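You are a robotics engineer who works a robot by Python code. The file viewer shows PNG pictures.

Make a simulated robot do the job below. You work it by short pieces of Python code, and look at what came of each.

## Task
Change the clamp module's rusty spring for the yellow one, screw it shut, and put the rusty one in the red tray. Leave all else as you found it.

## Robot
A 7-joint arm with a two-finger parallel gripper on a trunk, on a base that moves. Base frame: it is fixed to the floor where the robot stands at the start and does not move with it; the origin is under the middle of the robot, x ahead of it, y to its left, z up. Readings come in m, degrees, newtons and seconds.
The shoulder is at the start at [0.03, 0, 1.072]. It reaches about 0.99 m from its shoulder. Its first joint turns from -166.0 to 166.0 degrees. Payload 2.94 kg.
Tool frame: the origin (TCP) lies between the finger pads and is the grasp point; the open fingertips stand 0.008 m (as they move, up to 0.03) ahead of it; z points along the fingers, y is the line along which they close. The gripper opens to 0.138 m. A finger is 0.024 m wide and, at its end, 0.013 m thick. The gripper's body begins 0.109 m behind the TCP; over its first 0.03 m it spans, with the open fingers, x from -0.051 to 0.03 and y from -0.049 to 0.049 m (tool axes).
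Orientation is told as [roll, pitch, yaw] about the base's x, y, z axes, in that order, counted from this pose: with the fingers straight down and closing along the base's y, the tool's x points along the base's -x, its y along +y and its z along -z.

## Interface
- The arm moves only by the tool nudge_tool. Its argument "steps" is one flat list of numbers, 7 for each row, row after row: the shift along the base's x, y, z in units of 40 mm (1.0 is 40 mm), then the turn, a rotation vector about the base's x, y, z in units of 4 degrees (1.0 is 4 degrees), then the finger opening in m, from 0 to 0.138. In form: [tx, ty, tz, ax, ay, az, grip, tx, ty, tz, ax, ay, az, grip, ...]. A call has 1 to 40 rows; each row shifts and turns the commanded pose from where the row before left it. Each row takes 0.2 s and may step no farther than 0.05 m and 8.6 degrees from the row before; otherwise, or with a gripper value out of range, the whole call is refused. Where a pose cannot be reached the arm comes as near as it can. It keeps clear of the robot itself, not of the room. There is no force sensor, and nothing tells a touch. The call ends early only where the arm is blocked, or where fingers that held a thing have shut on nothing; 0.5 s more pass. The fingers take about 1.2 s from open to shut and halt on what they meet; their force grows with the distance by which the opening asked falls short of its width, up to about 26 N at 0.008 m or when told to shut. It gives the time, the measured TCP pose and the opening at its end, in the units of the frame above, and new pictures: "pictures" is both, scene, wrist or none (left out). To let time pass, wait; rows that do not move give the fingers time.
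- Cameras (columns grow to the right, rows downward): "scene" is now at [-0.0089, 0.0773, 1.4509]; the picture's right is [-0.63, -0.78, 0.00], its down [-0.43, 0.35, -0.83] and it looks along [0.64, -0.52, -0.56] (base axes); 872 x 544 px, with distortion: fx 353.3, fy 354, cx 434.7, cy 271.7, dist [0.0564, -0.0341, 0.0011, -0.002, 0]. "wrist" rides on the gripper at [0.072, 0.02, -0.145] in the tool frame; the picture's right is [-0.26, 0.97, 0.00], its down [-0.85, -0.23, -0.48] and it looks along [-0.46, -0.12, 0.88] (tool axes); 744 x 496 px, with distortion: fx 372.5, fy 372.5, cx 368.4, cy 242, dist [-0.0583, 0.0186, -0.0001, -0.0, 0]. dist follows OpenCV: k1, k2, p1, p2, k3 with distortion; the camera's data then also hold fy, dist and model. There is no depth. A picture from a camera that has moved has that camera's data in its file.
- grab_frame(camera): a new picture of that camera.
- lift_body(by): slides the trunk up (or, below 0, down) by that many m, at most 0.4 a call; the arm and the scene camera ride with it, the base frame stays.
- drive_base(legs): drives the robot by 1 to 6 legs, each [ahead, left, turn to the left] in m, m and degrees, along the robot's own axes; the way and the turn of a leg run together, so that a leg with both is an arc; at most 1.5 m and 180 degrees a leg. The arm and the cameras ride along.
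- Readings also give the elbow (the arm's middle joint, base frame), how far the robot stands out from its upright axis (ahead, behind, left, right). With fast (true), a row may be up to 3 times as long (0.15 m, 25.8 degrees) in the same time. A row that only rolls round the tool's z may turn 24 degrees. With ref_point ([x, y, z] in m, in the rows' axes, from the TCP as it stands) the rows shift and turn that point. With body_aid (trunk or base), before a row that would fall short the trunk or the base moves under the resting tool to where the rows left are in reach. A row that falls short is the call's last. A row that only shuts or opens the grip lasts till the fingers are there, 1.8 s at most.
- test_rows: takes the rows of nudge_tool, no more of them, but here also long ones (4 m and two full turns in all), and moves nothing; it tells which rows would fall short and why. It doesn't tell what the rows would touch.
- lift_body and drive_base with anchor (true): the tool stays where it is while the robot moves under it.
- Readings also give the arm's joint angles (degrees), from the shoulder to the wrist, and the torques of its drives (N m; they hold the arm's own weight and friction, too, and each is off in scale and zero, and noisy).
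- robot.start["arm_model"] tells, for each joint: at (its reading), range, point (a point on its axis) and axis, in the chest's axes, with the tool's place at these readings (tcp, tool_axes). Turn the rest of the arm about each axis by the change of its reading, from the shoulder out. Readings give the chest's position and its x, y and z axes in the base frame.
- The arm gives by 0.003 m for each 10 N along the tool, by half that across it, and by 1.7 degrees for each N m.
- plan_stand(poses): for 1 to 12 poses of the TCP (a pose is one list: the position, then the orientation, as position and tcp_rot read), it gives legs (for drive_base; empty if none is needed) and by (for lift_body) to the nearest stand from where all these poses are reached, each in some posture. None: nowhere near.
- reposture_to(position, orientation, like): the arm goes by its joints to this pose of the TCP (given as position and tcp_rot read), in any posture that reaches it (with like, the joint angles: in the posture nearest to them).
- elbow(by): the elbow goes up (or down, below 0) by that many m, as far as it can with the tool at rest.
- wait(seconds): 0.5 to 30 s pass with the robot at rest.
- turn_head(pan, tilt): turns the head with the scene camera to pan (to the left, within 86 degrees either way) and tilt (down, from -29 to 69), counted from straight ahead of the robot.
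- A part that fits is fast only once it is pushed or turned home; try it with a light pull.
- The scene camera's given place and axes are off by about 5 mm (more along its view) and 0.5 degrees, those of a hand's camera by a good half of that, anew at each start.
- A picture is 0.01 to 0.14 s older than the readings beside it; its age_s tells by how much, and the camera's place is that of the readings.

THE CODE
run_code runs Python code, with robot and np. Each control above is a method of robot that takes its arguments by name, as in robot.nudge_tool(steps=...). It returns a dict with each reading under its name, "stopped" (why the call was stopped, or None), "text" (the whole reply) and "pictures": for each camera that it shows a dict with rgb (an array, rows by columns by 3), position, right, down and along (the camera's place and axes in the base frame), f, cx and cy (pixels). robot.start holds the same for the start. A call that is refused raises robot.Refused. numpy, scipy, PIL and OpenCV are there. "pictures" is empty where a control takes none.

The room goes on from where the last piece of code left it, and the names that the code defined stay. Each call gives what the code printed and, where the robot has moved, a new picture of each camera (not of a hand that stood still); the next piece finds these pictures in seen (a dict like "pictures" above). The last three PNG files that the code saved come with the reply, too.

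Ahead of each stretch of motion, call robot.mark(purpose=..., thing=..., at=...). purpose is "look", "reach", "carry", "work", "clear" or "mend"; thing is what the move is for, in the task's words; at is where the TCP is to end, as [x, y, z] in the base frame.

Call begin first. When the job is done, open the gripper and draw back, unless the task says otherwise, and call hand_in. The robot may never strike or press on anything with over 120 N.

Request:
begin()

```text
The code runs in /workdir/runs/start0.
time: 0.0
position: [0.1999, -0.4713, 1.0118]
tcp_rot: [0.1, 0.0, 0.0]
grip_width: 0.1379
joint angles: [42.4, 25.8, -37.4, 91.9, 16.6, 68.0, -83.3]
joint torques: [2.24, -16.67, -2.88, -6.18, 0.05, 0.12, 0.22]
elbow: [0.1507, -0.1395, 1.3851]
trunk travel left (down, up): [-0.293, 0.161]
robot x, y, heading: [-0.0003, -0.0035, -0.2]
stands out: [0.283, 0.283, 0.283, 0.564]
chest position: [-0.0003, -0.0009, 1.0727]
chest axes: [[1.0, 0.0, 0.0], [0.0, 1.0, 0.0], [0.0, 0.0, 1.0]]
head pan, tilt: [-39.0, 33.9]
at 0 s; pictures: scene, wrist
```

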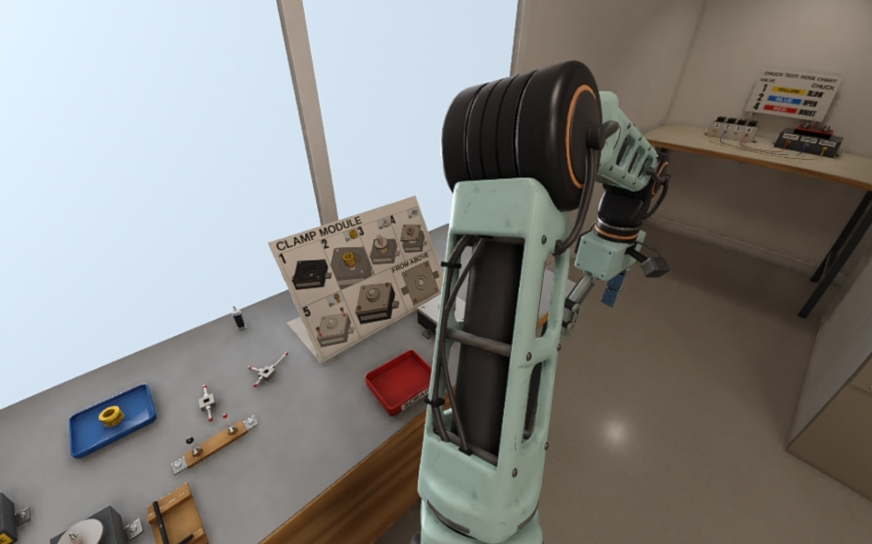

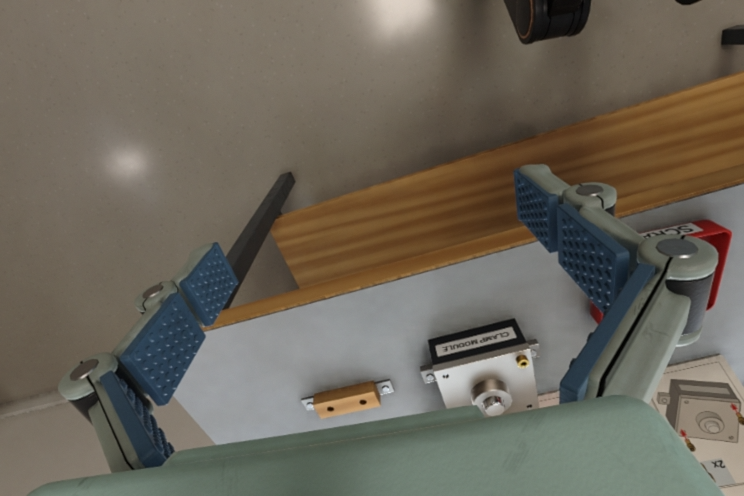

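```python
import json, cv2
from PIL import Image
s=robot.start
for k,v in s.items():
    if k not in('pictures','text'): print(k, v)
for c,p in s['pictures'].items():
    print(c,{k:v for k,v in p.items() if k!='rgb'})
im=Image.fromarray(s['pictures']['scene']['rgb'])
im.crop((250,180,470,380)).resize((1100,1000),Image.LANCZOS).save('a.png')
```

```text
stopped None
time 0.0
position [0.1999, -0.4713, 1.0118]
tcp_rot [0.1, 0.0, 0.0]
grip_width 0.1379
joint angles [42.4, 25.8, -37.4, 91.9, 16.6, 68.0, -83.3]
joint torques [2.24, -16.67, -2.88, -6.18, 0.05, 0.12, 0.22]
elbow [0.1507, -0.1395, 1.3851]
trunk travel left (down, up) [-0.293, 0.161]
robot x, y, heading [-0.0003, -0.0035, -0.2]
stands out [0.283, 0.283, 0.283, 0.564]
chest position [-0.0003, -0.0009, 1.0727]
chest axes [[1.0, 0.0, 0.0], [0.0, 1.0, 0.0], [0.0, 0.0, 1.0]]
head pan, tilt [-39.0, 33.9]
arm_model {'at': [42.4, 25.82, -37.39, 91.86, 16.58, 67.96, -83.31], 'range': [[-164.0, 164.0], [-84.0, 118.0], [-147.0, 147.0], [2.0, 147.0], [-164.0, 164.0], [-115.0, 115.0], [-172.0, 172.0]], 'point': [[0.03, 0.0, -0.14], [0.03, 0.0, 0.0], [0.0647, -0.0317, 0.0972], [0.1498, -0.1376, 0.3122], [0.1731, -0.2518, 0.3006], [0.1988, -0.4709, 0.2113], [0.1988, -0.4709, 0.1413]], 'axis': [[0.0, 0.0, -1.0], [0.6743, 0.7384, 0.0], [0.3216, -0.2937, 0.9002], [0.9394, 0.218, -0.2645], [0.1081, -0.9207, -0.3751], [0.9932, 0.1166, 0.0], [0.0001, -0.0002, -1.0]], 'slides': [False, False, False, False, False, False, False], 'tcp': [0.1988, -0.4709, -0.0607], 'tool_axes': [[-1.0, -0.0001, -0.0001], [-0.0001, 1.0, -0.0002], [0.0001, -0.0002, -1.0]]}
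scene {'position': array([-0.0089,  0.0773,  1.4509]), 'right': array([-0.6299, -0.7766,  0.    ]), 'down': array([-0.4336,  0.3517, -0.8297]), 'along': array([ 0.6443, -0.5226, -0.5583]), 'f': 353.3, 'cx': 434.7, 'cy': 271.7, 'fy': 354.0, 'dist': array([ 0.0564, -0.0341,  0.0011, -0.002 ,  0.    ]), 'model': 'radial', 'age_s': 0.017}
wrist {'position': array([ 0.127 , -0.4511,  1.1573]), 'right': array([2.617e-01, 9.652e-01, 2.000e-04]), 'down': array([ 0.8492, -0.2303,  0.4753]), 'along': array([ 0.4587, -0.1242, -0.8799]), 'f': 372.5, 'cx': 368.4, 'cy': 242.0, 'fy': 372.5, 'dist': array([-0.0583,  0.0186, -0.0001, -0.    ,  0.    ]), 'model': 'radial', 'age_s': 0.045}
at 0 s; pictures: a.png
```

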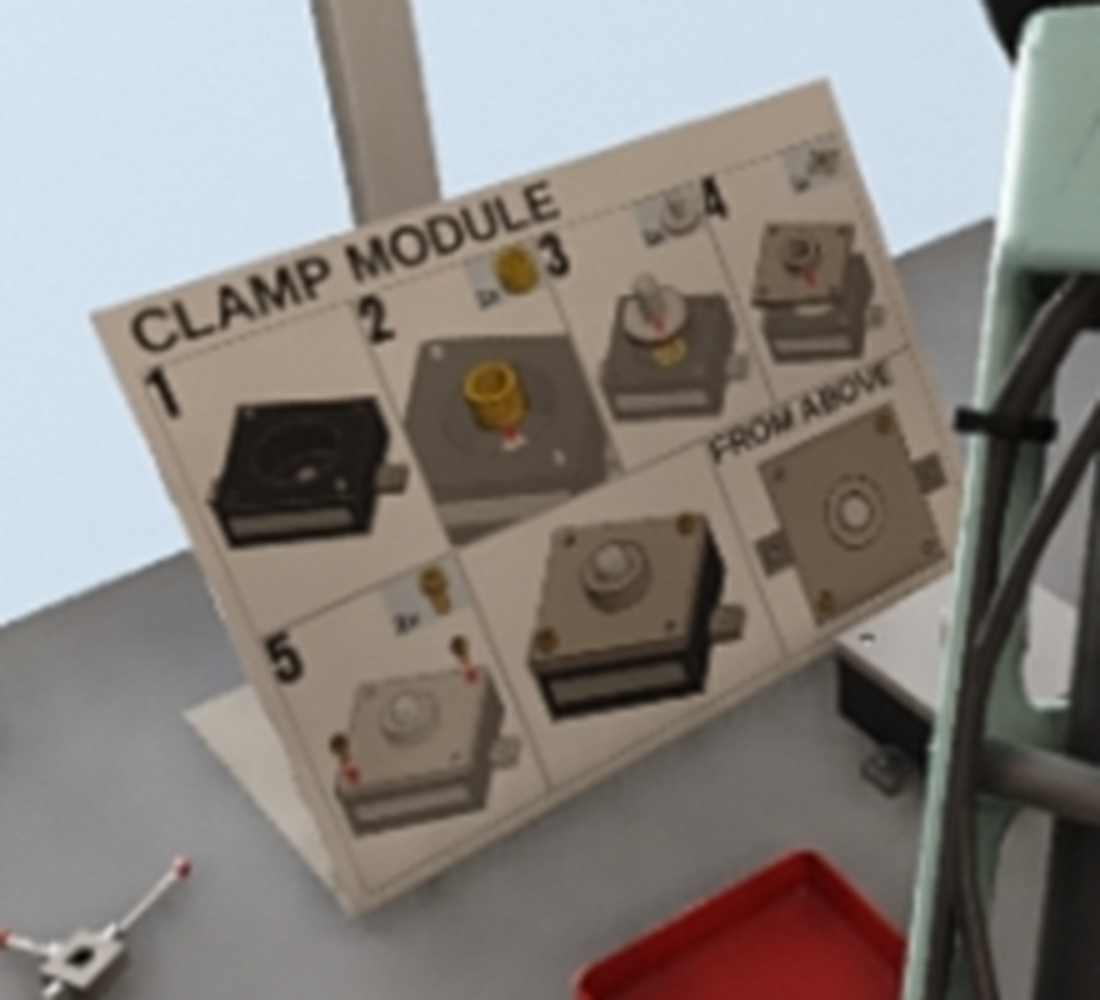

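```python
im=Image.fromarray(s['pictures']['wrist']['rgb'])
im.crop((280,280,580,450)).resize((1500,850),Image.LANCZOS).save('a.png')
robot.mark(purpose='look',thing='the bench with the clamp module',at=s['position'])
r=robot.turn_head(pan=5,tilt=45)
p_sc1=r['pictures']['scene']
print(r['text'])
Image.fromarray(p_sc1['rgb']).resize((1744,1088),Image.LANCZOS).save('b.png')
```

```text
time: 1.5
position: [0.1999, -0.4713, 1.0118]
tcp_rot: [0.1, 0.0, 0.0]
grip_width: 0.1379
joint angles: [42.4, 25.8, -37.4, 91.9, 16.6, 68.0, -83.3]
joint torques: [2.33, -16.75, -2.61, -6.17, 0.09, 0.13, 0.28]
elbow: [0.1507, -0.1395, 1.3851]
trunk travel left (down, up): [-0.293, 0.161]
robot x, y, heading: [-0.0003, -0.0035, -0.2]
stands out: [0.283, 0.283, 0.283, 0.564]
chest position: [-0.0003, -0.0009, 1.0727]
chest axes: [[1.0, 0.0, 0.0], [0.0, 1.0, 0.0], [0.0, 0.0, 1.0]]
head pan, tilt: [5.0, 45.1]
at 2 s; pictures: scene, wrist, a.png, b.png
```

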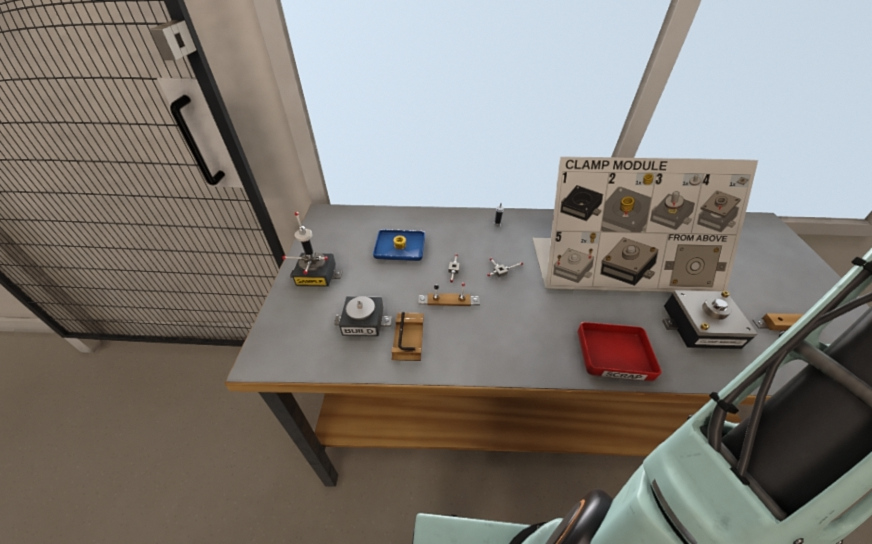

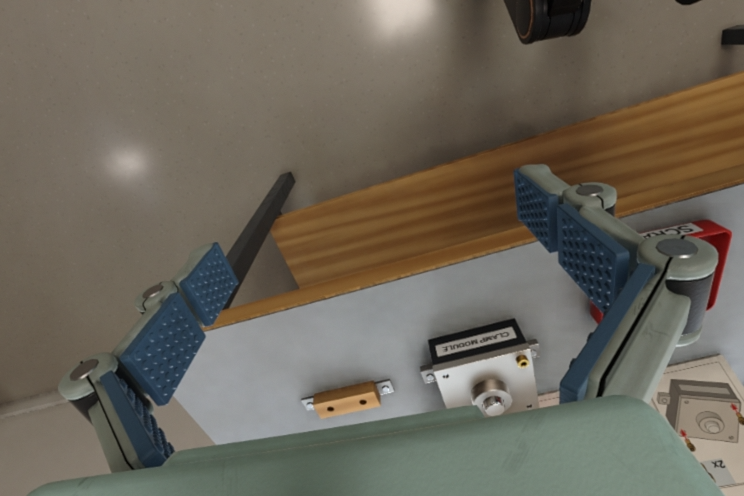

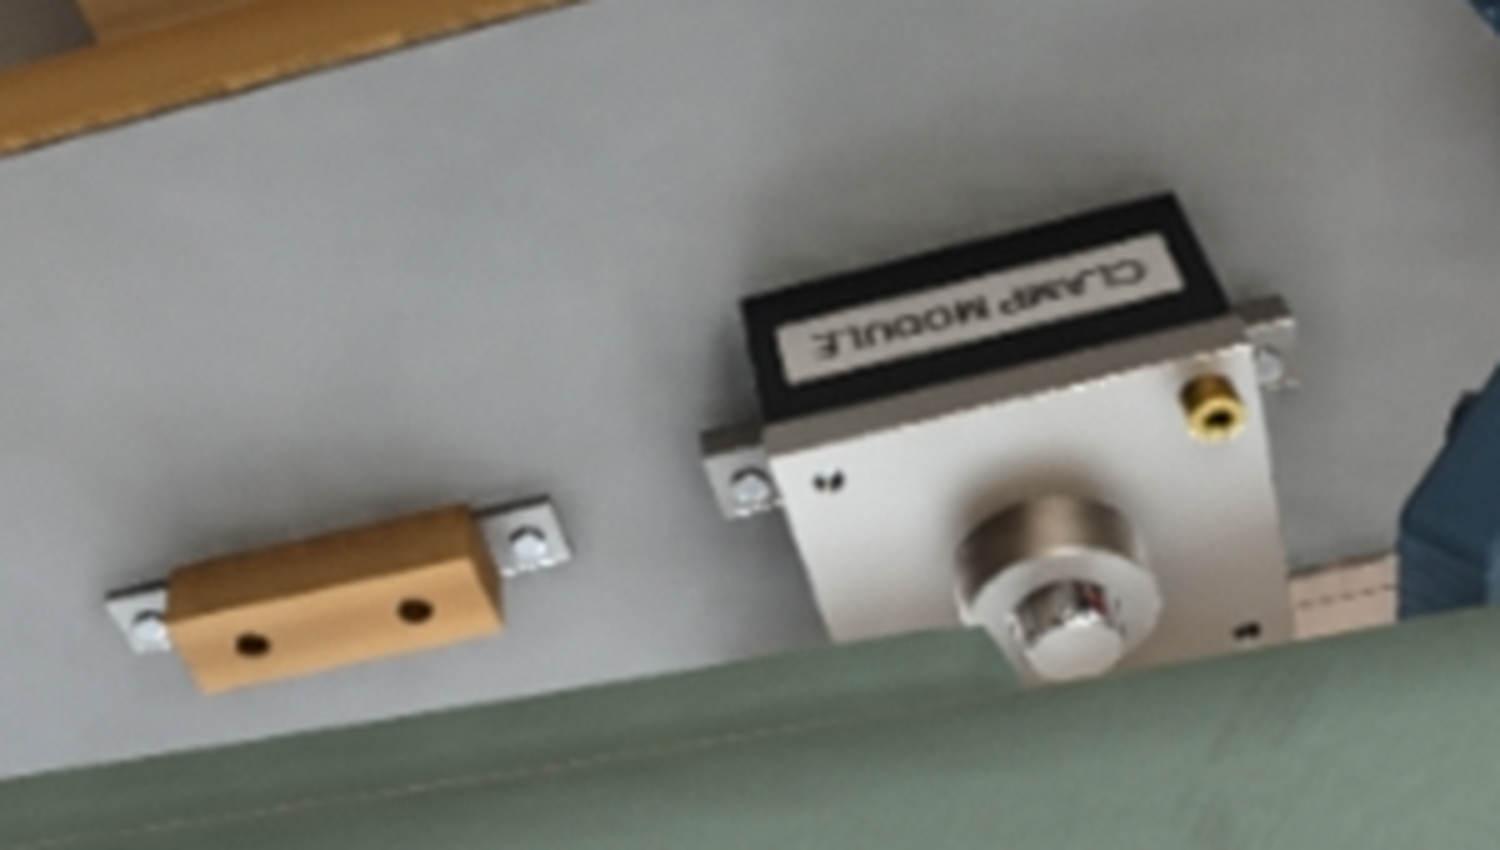

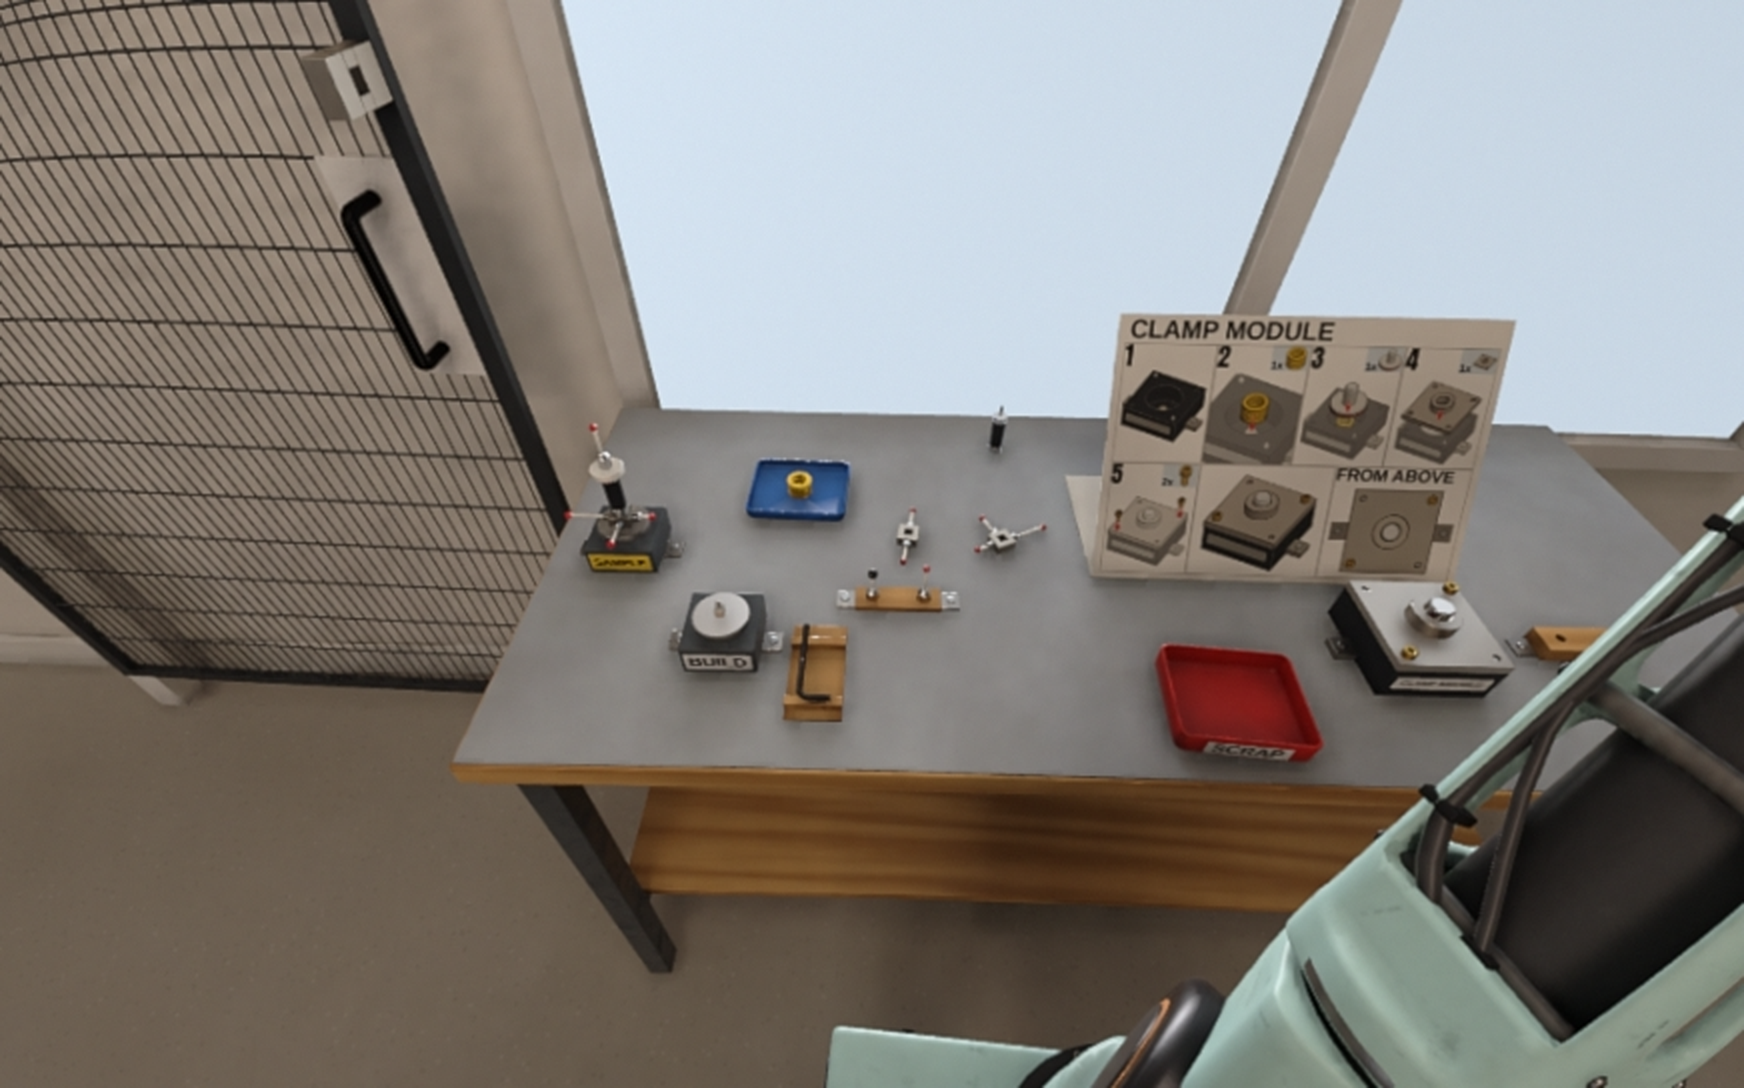

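```python
def K(p): return np.array([[p['f'],0,p['cx']],[0,p.get('fy',p['f']),p['cy']],[0,0,1.]])
def Rc(p): return np.array([p['right'],p['down'],p['along']])
def ray(p,uv):
    n=cv2.undistortPointsIter(np.array([[uv]],float),K(p),np.array(p['dist']),None,None,(3,100,1e-10))[0,0]
    d=Rc(p).T@np.array([n[0],n[1],1.]); return np.array(p['position']),d/np.linalg.norm(d)
def onz(p,uv,z):
    o,d=ray(p,uv); return o+d*(z-o[2])/d[2]
def proj(p,X):
    X=np.atleast_2d(np.array(X,float)); Xc=(X-p['position'])@Rc(p).T
    return cv2.projectPoints(Xc,np.zeros(3),np.zeros(3),K(p),np.array(p['dist']))[0][:,0]
def tri(obs):
    A=np.zeros((3,3));b=np.zeros(3)
    for p,uv in obs:
        o,d=ray(p,uv);M=np.eye(3)-np.outer(d,d);A+=M;b+=M@o
    X=np.linalg.solve(A,b)
    return X,[np.round(proj(p,X)[0]-uv,1) for p,uv in obs]
def crop(p,box,sc,name,grid=10,marks=None):
    rgb=p['rgb'] if isinstance(p,dict) else p
    x0,y0,x1,y1=box
    im=np.array(Image.fromarray(rgb).crop(box).resize(((x1-x0)*sc,(y1-y0)*sc),Image.BICUBIC))
    if grid:
        for x in range((x0//grid+1)*grid,x1,grid):
            X=int((x-x0+.5)*sc);cv2.line(im,(X,0),(X,8),(0,255,0),1);cv2.putText(im,str(x),(X-12,20),0,.4,(0,255,0),1)
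        for y in range((y0//grid+1)*grid,y1,grid):
            Y=int((y-y0+.5)*sc);cv2.line(im,(0,Y),(8,Y),(0,255,0),1);cv2.putText(im,str(y),(10,Y+4),0,.4,(0,255,0),1)
    if marks is not None:
        for m in marks:
            cv2.drawMarker(im,(int((m[0]-x0+.5)*sc),int((m[1]-y0+.5)*sc)),(255,0,255),cv2.MARKER_CROSS,7,1)
    Image.fromarray(im).save(name)
def avg(cam,n=8):
    ps=[robot.grab_frame(camera=cam)['pictures'][cam] for i in range(n)]
    p=dict(ps[-1]); p['rgb']=np.clip(np.mean([q['rgb'].astype(float) for q in ps],0)+.5,0,255).astype(np.uint8); return p
np.set_printoptions(precision=4,suppress=True)
p_sc1=avg('scene'); p_w0=avg('wrist')
crop(p_sc1,(370,290,460,370),12,'a.png')
crop(p_sc1,(650,275,810,365),9,'b.png')
crop(p_sc1,(545,150,765,295),7,'c.png',grid=0)
print(robot.grab_frame(camera='scene')['text'])
```

```text
taken
at 2 s; pictures: a.png, b.png, c.png
```

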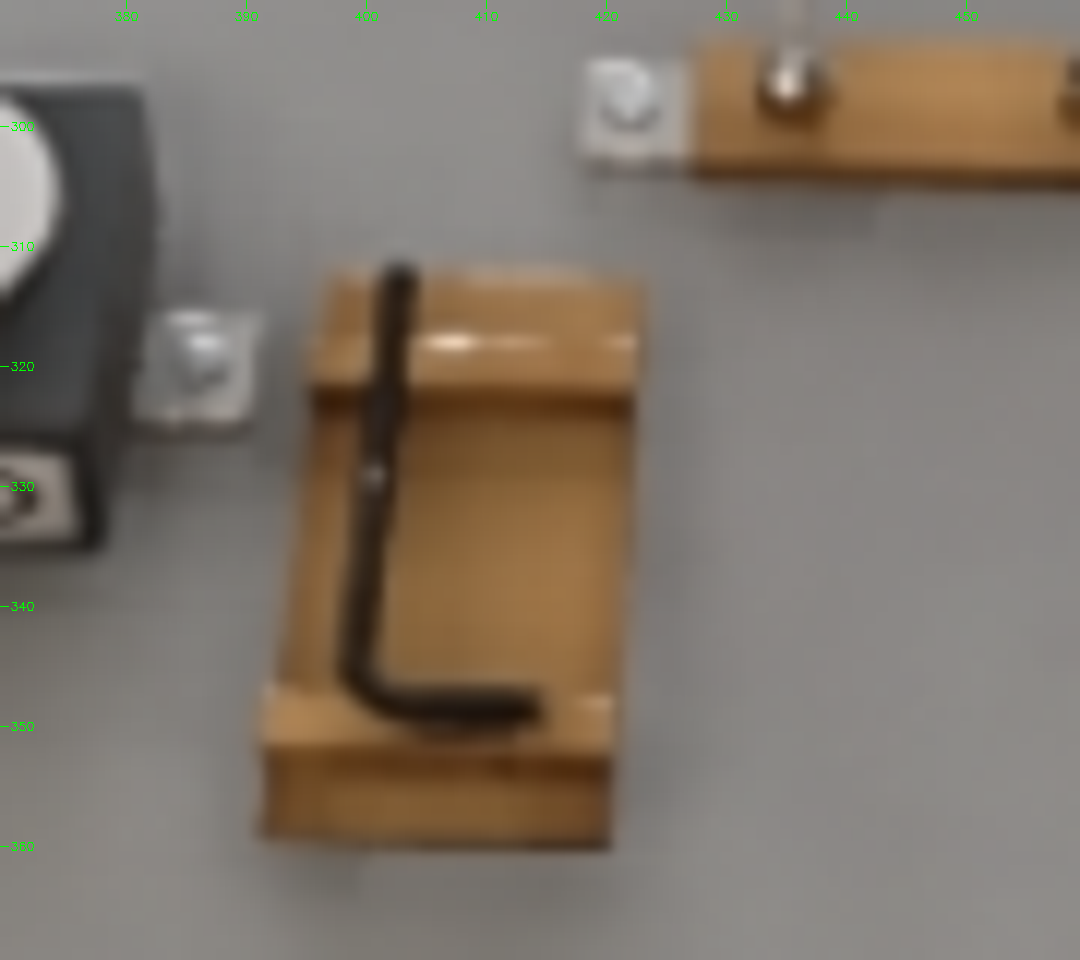

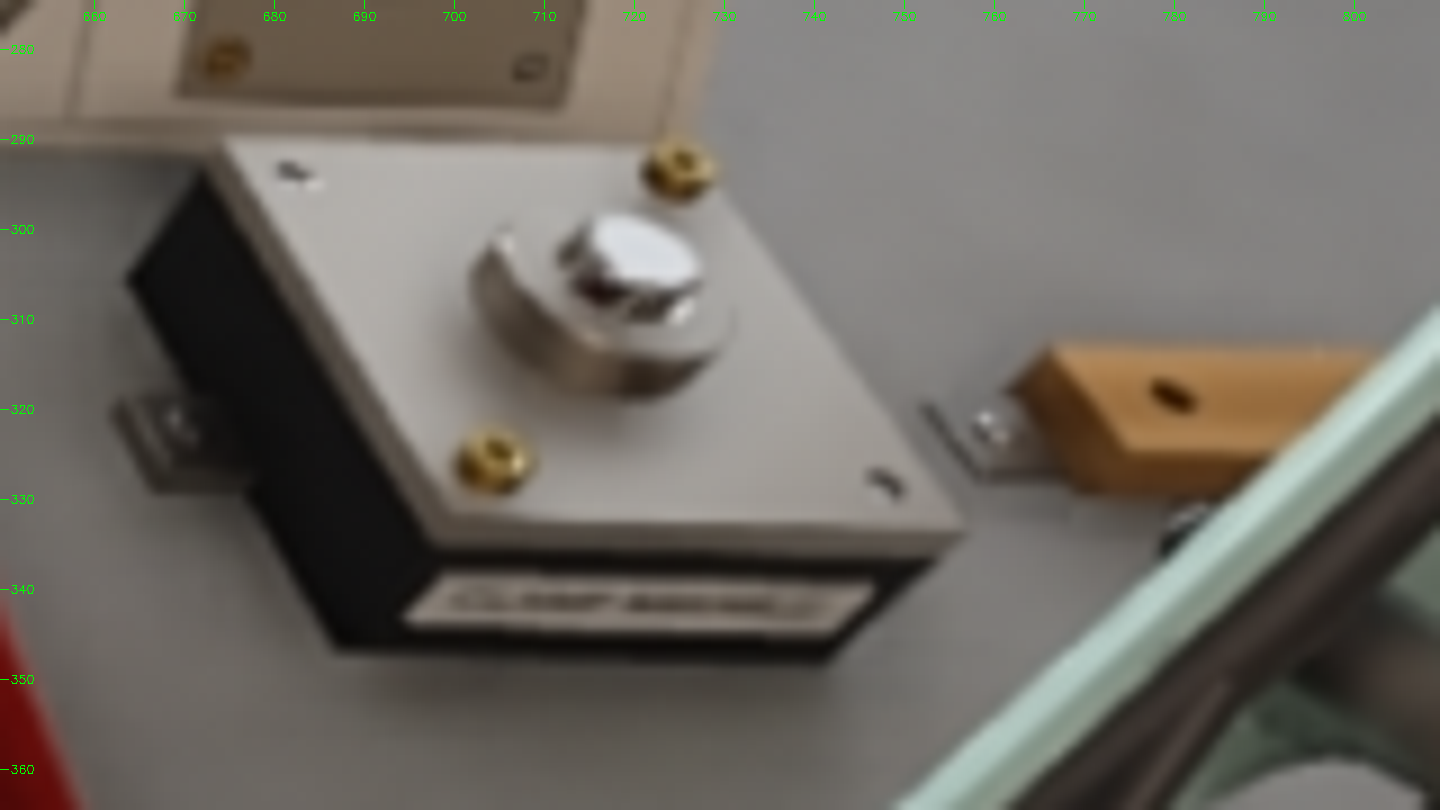

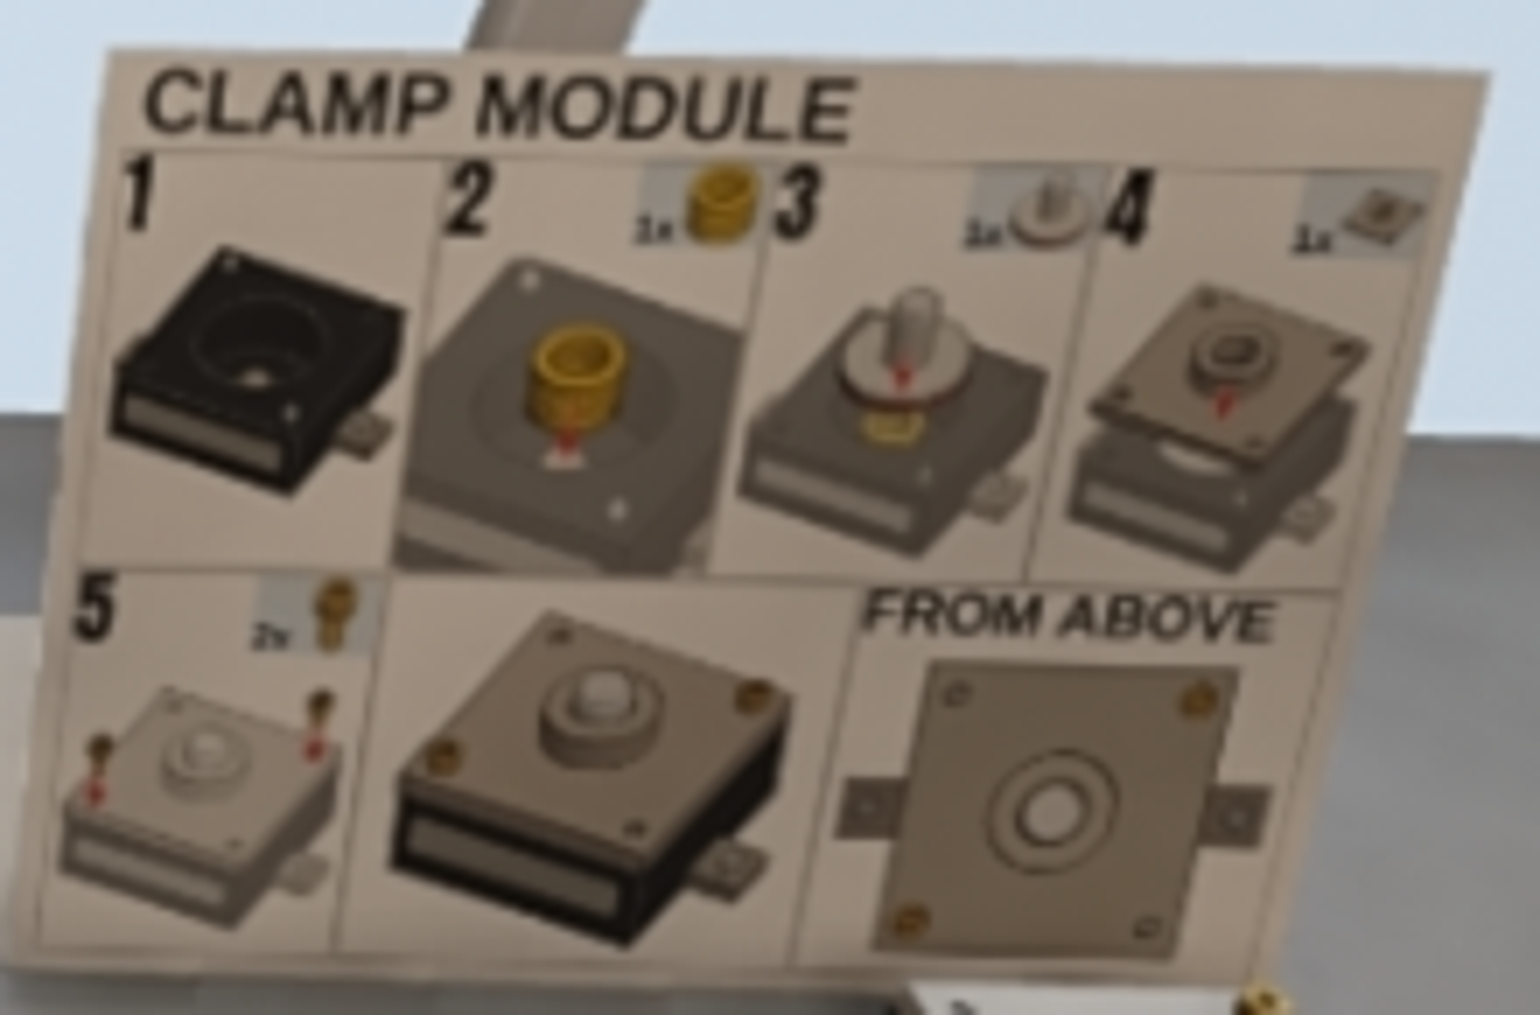

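```python
print({k:v for k,v in p_sc1.items() if k!='rgb'})
def w(x,y): return (280+x/5-.5,280+y/5-.5)
def sc(x,y): return (650+x/9-.5,275+y/9-.5)
for n,a,b in [('screw1',sc(497,452),w(1218,416)),('piston top',sc(645,250),w(1072,645)),('cover FL',sc(450,513),w(1250,345)),('cover FR',sc(968,527),w(770,458)),('base FL',sc(335,652),w(1172,192)),('base FR',sc(828,664),w(741,300)),('hole1',sc(1174,396),w(415,610)),('dowelFR',sc(885,483),w(829,482)),('dowelBL',sc(295,173),w(1247,632))]:
    print(n,*tri([(p_sc1,a),(p_w0,b)]))
```

```text
{'position': array([0.0035, 0.1422, 1.4339]), 'right': array([ 0.0867, -0.9962,  0.    ]), 'down': array([-0.7051, -0.0614, -0.7064]), 'along': array([ 0.7038,  0.0612, -0.7078]), 'f': 353.3, 'cx': 434.7, 'cy': 271.7, 'fy': 354.0, 'dist': array([ 0.0564, -0.0341,  0.0011, -0.002 ,  0.    ]), 'model': 'radial', 'age_s': 0.026}
screw1 [ 0.4869 -0.3625  0.8478] [array([ 0.3, -1. ]), array([-0.1, -1.8])]
piston top [ 0.5345 -0.4061  0.8657] [array([ 0.4, -0.8]), array([-0. , -1.7])]
cover FL [ 0.4752 -0.3516  0.8398] [array([ 0.2, -0.9]), array([-0.2, -1.7])]
cover FR [ 0.483  -0.4661  0.8379] [array([ 0.3, -0.9]), array([-0. , -1.6])]
base FL [ 0.4738 -0.3518  0.7866] [array([ 0.2, -0.9]), array([-0.2, -1.6])]
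base FR [ 0.4816 -0.4657  0.7852] [array([ 0.2, -0.8]), array([-0.1, -1.4])]
hole1 [ 0.5581 -0.5764  0.8009] [array([ 0.4, -0.9]), array([ 0.2, -1.7])]
dowelFR [ 0.4937 -0.4536  0.8387] [array([ 0.4, -1.1]), array([-0. , -1.9])]
dowelBL [ 0.5761 -0.3577  0.8411] [array([ 0.4, -1.1]), array([-0.1, -2.1])]
at 2 s; pictures: none, as the robot has not moved
```

```python
ZT=0.785
for n,uv,z in [('spring top',(399.5,239),ZT+.025),('key long end',(402.8,312),ZT+.025),('key bend',(398.5,348),ZT+.025),('key short end',(414.5,348.5),ZT+.025),('tray',(619,350),ZT+.005),('edgeL',(228,381),ZT),('edgeM',(500,388),ZT),('edgeR',(700,393),ZT),('chart BL',(546,289),ZT),('chart BR',(726,291),ZT),('backL',(311,204),ZT),('backR',(773,213),ZT),
  ('trayFL',(588,367),ZT+.025),('trayFR',(661,372),ZT+.025),('trayBL',(579,322),ZT+.025),('trayBR',(643,326),ZT+.025)]:
    print(n,onz(p_sc1,uv,z))
print('hole2',onz(p_w0,w(253,645),0.801),'hole1',onz(p_w0,w(415,610),0.801))
print('table right',onz(p_w0,(213,443),ZT),onz(p_w0,(175,398),ZT),'front',onz(p_w0,(215,329),ZT),onz(p_w0,(530,243),ZT))
p0=s['pictures']['scene']
print('chart TL',tri([(p_sc1,(560,156.5)),(p0,(268,242))]),'TR',tri([(p_sc1,(757.5,160)),(p0,(415,195.3))]))
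crop(p_sc1,(365,215,435,275),14,'a.png')
print(robot.plan_stand(poses=[[0.56,-0.62,0.83,0,0,0],[0.58,-0.45,0.85,0,0,0],[0.5,0.25,0.81,0,0,0]])['text'])
print(robot.plan_stand(poses=[[0.56,-0.62,0.83,0,0,0],[0.58,-0.45,0.85,0,0,0],[0.74,0.3,0.81,0,0,0]])['text'])
```

```text
spring top [0.7416 0.3033 0.81  ]
key long end [0.4911 0.2562 0.81  ]
key bend [0.3982 0.2508 0.81  ]
key short end [0.3997 0.218  0.81  ]
tray [ 0.4479 -0.2059  0.79  ]
edgeL [0.3143 0.5739 0.785 ]
edgeM [0.3423 0.044  0.785 ]
edgeR [ 0.3685 -0.3345  0.785 ]
chart BL [ 0.6128 -0.0803  0.785 ]
chart BR [ 0.6452 -0.5103  0.785 ]
backL [0.9167 0.6152 0.785 ]
backR [ 0.9907 -0.8076  0.785 ]
trayFL [ 0.389  -0.1247  0.81  ]
trayFR [ 0.3916 -0.2608  0.81  ]
trayBL [ 0.4979 -0.1295  0.81  ]
trayBR [ 0.4998 -0.2623  0.81  ]
hole2 [ 0.564  -0.6273  0.801 ] hole1 [ 0.5614 -0.5776  0.801 ]
table right [ 0.6195 -0.8518  0.785 ] [ 0.5034 -0.8563  0.785 ] front [ 0.394 -0.733  0.785] [ 0.371  -0.3247  0.785 ]
chart TL (array([ 0.8093, -0.0831,  1.0358]), [array([ 0.2, -1.5]), array([0.6, 1.4])]) TR (array([ 0.8047, -0.5087,  1.047 ]), [array([ 0.4, -1.7]), array([0.4, 1.2])])
legs: [[0.075, -0.15, 0.0]]
by: 0.0
legs: None
by: None
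at 2 s; pictures: scene, wrist, a.png
```

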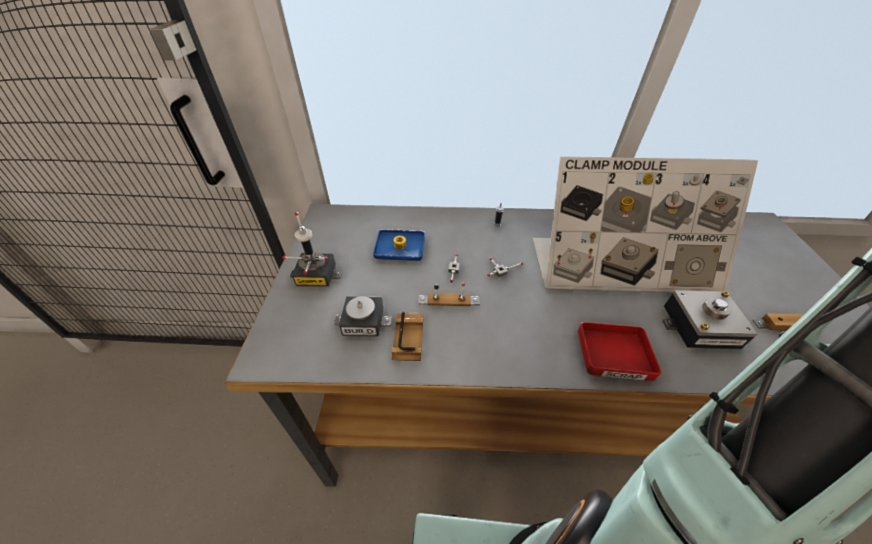

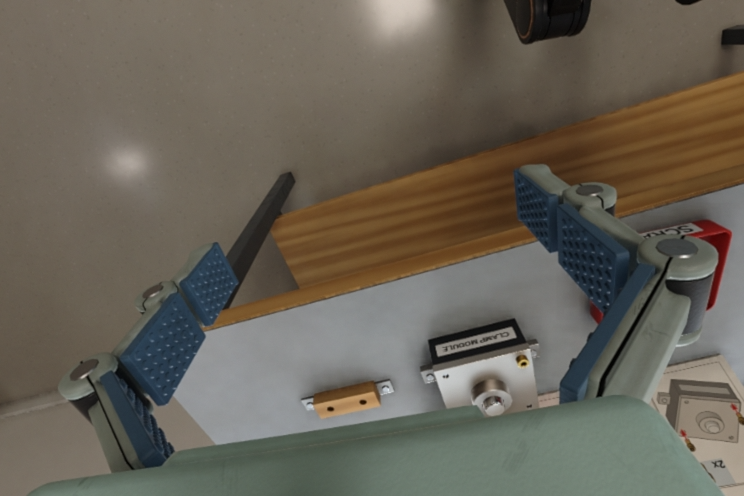

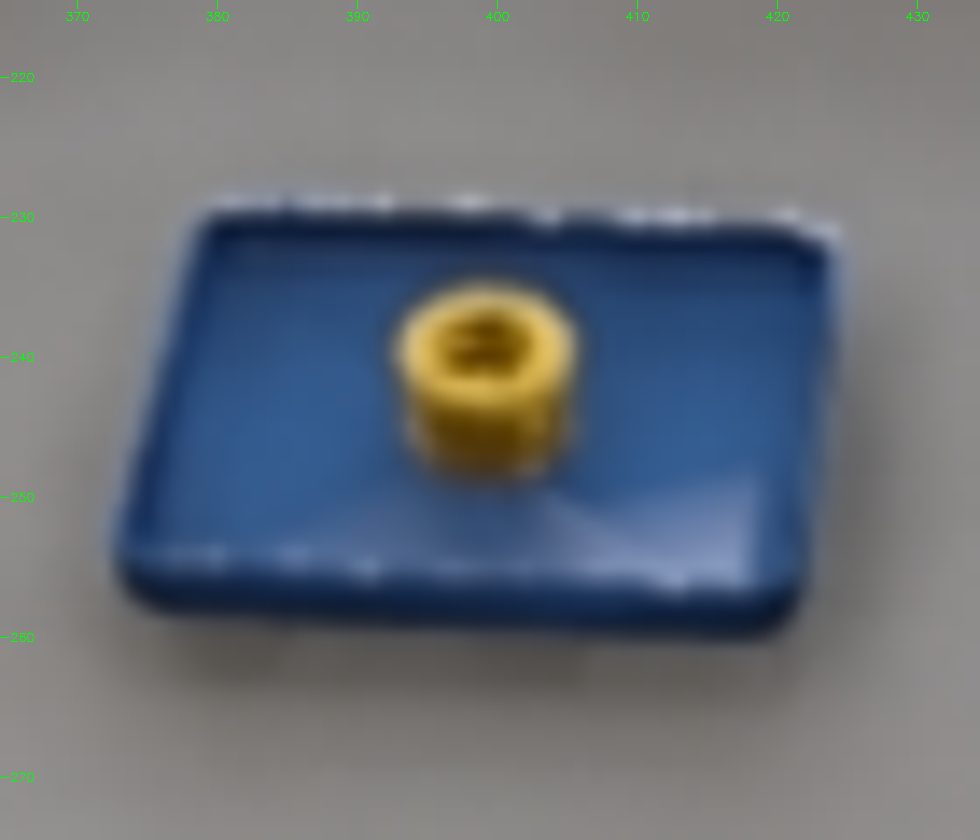

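```python
from scipy.spatial.transform import Rotation as Ro
R0=np.diag([-1.,1,-1])
def Rrpy(rpy): return Ro.from_euler('xyz',rpy,degrees=True).as_matrix()@R0
def show(r): print('t',r['time'],'pos',r['position'],'rot',r['tcp_rot'],'grip',r['grip_width'],'\n q',r['joint angles'],'\n tq',r['joint torques'],'stopped',r['stopped'],'base',r['robot x, y, heading'],'chest',r['chest position'])
robot.mark(purpose='reach',thing="the clamp module's screws",at=[0.25,-0.72,1.012])
r=robot.drive_base(legs=[[0.05,-0.25,0]])
show(r); last=r
```

```text
t 4.2 pos [0.2463, -0.7217, 1.0119] rot [0.1, 0.0, -0.3] grip 0.1379 
 q [42.4, 25.9, -37.4, 91.8, 16.6, 68.0, -83.3] 
 tq [2.45, -17.12, -2.86, -5.97, 0.04, 0.13, 0.26] stopped None base [0.0494, -0.2508, -0.1] chest [0.049, -0.2505, 1.0717]
at 4 s; pictures: scene, wrist
```

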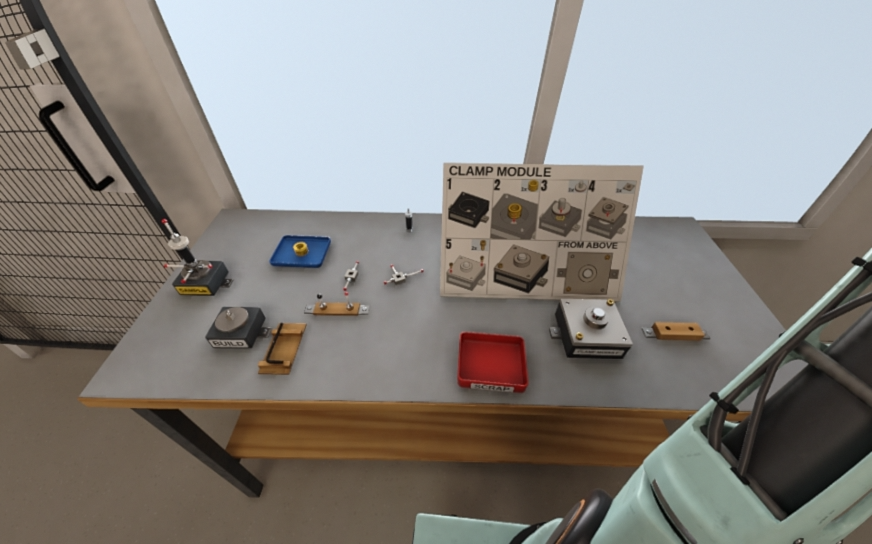

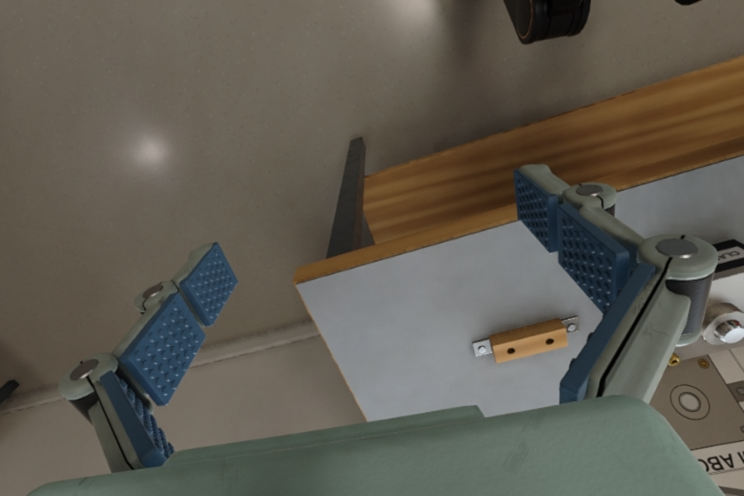

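```python
p_sc2=avg('scene'); p_w1=avg('wrist'); r_w1=r
print({k:v for k,v in p_sc2.items() if k!='rgb'})
print({k:v for k,v in p_w1.items() if k!='rgb'})
for n,a,b in [('TL',(560,156.5),(443.5,163)),('TR',(757.5,160),(643,166)),('BL',(546,289),(440,296)),('spring',(399.3,239.3),(301,246.5))]:
    print(n,*tri([(p_sc1,a),(p_sc2,b)]))
print(onz(p_sc2,(619,300),ZT))
crop(p_sc2,(540,285,720,370),8,'a.png')
crop(p_sc2,(240,310,320,380),12,'b.png')
crop(p_w1,(150,140,620,420),3,'c.png',grid=20)
```

```text
{'position': array([ 0.0537, -0.1082,  1.4339]), 'right': array([ 0.0834, -0.9965, -0.0004]), 'down': array([-0.7054, -0.0588, -0.7063]), 'along': array([ 0.7038,  0.0592, -0.7079]), 'f': 353.3, 'cx': 434.7, 'cy': 271.7, 'fy': 354.0, 'dist': array([ 0.0564, -0.0341,  0.0011, -0.002 ,  0.    ]), 'model': 'radial', 'age_s': 0.026}
{'position': array([ 0.1749, -0.7012,  1.1569]), 'right': array([0.2664, 0.9639, 0.0006]), 'down': array([ 0.8478, -0.2347,  0.4756]), 'along': array([ 0.4586, -0.1261, -0.8797]), 'f': 372.5, 'cx': 368.4, 'cy': 242.0, 'fy': 372.5, 'dist': array([-0.0583,  0.0186, -0.0001, -0.    ,  0.    ]), 'model': 'radial', 'age_s': 0.02}
TL [ 0.7552 -0.0684  1.0592] [array([ 0. , -0.1]), array([-0. ,  0.1])]
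TR [ 0.7769 -0.4874  1.0569] [array([-0. , -0.2]), array([-0. ,  0.2])]
BL [ 0.6002 -0.0749  0.8014] [array([-0.1, -0.9]), array([0.1, 0.9])]
spring [0.7318 0.3018 0.8168] [array([0. , 0.1]), array([-0. , -0.1])]
[ 0.6411 -0.4992  0.785 ]
at 4 s; pictures: a.png, b.png, c.png
```

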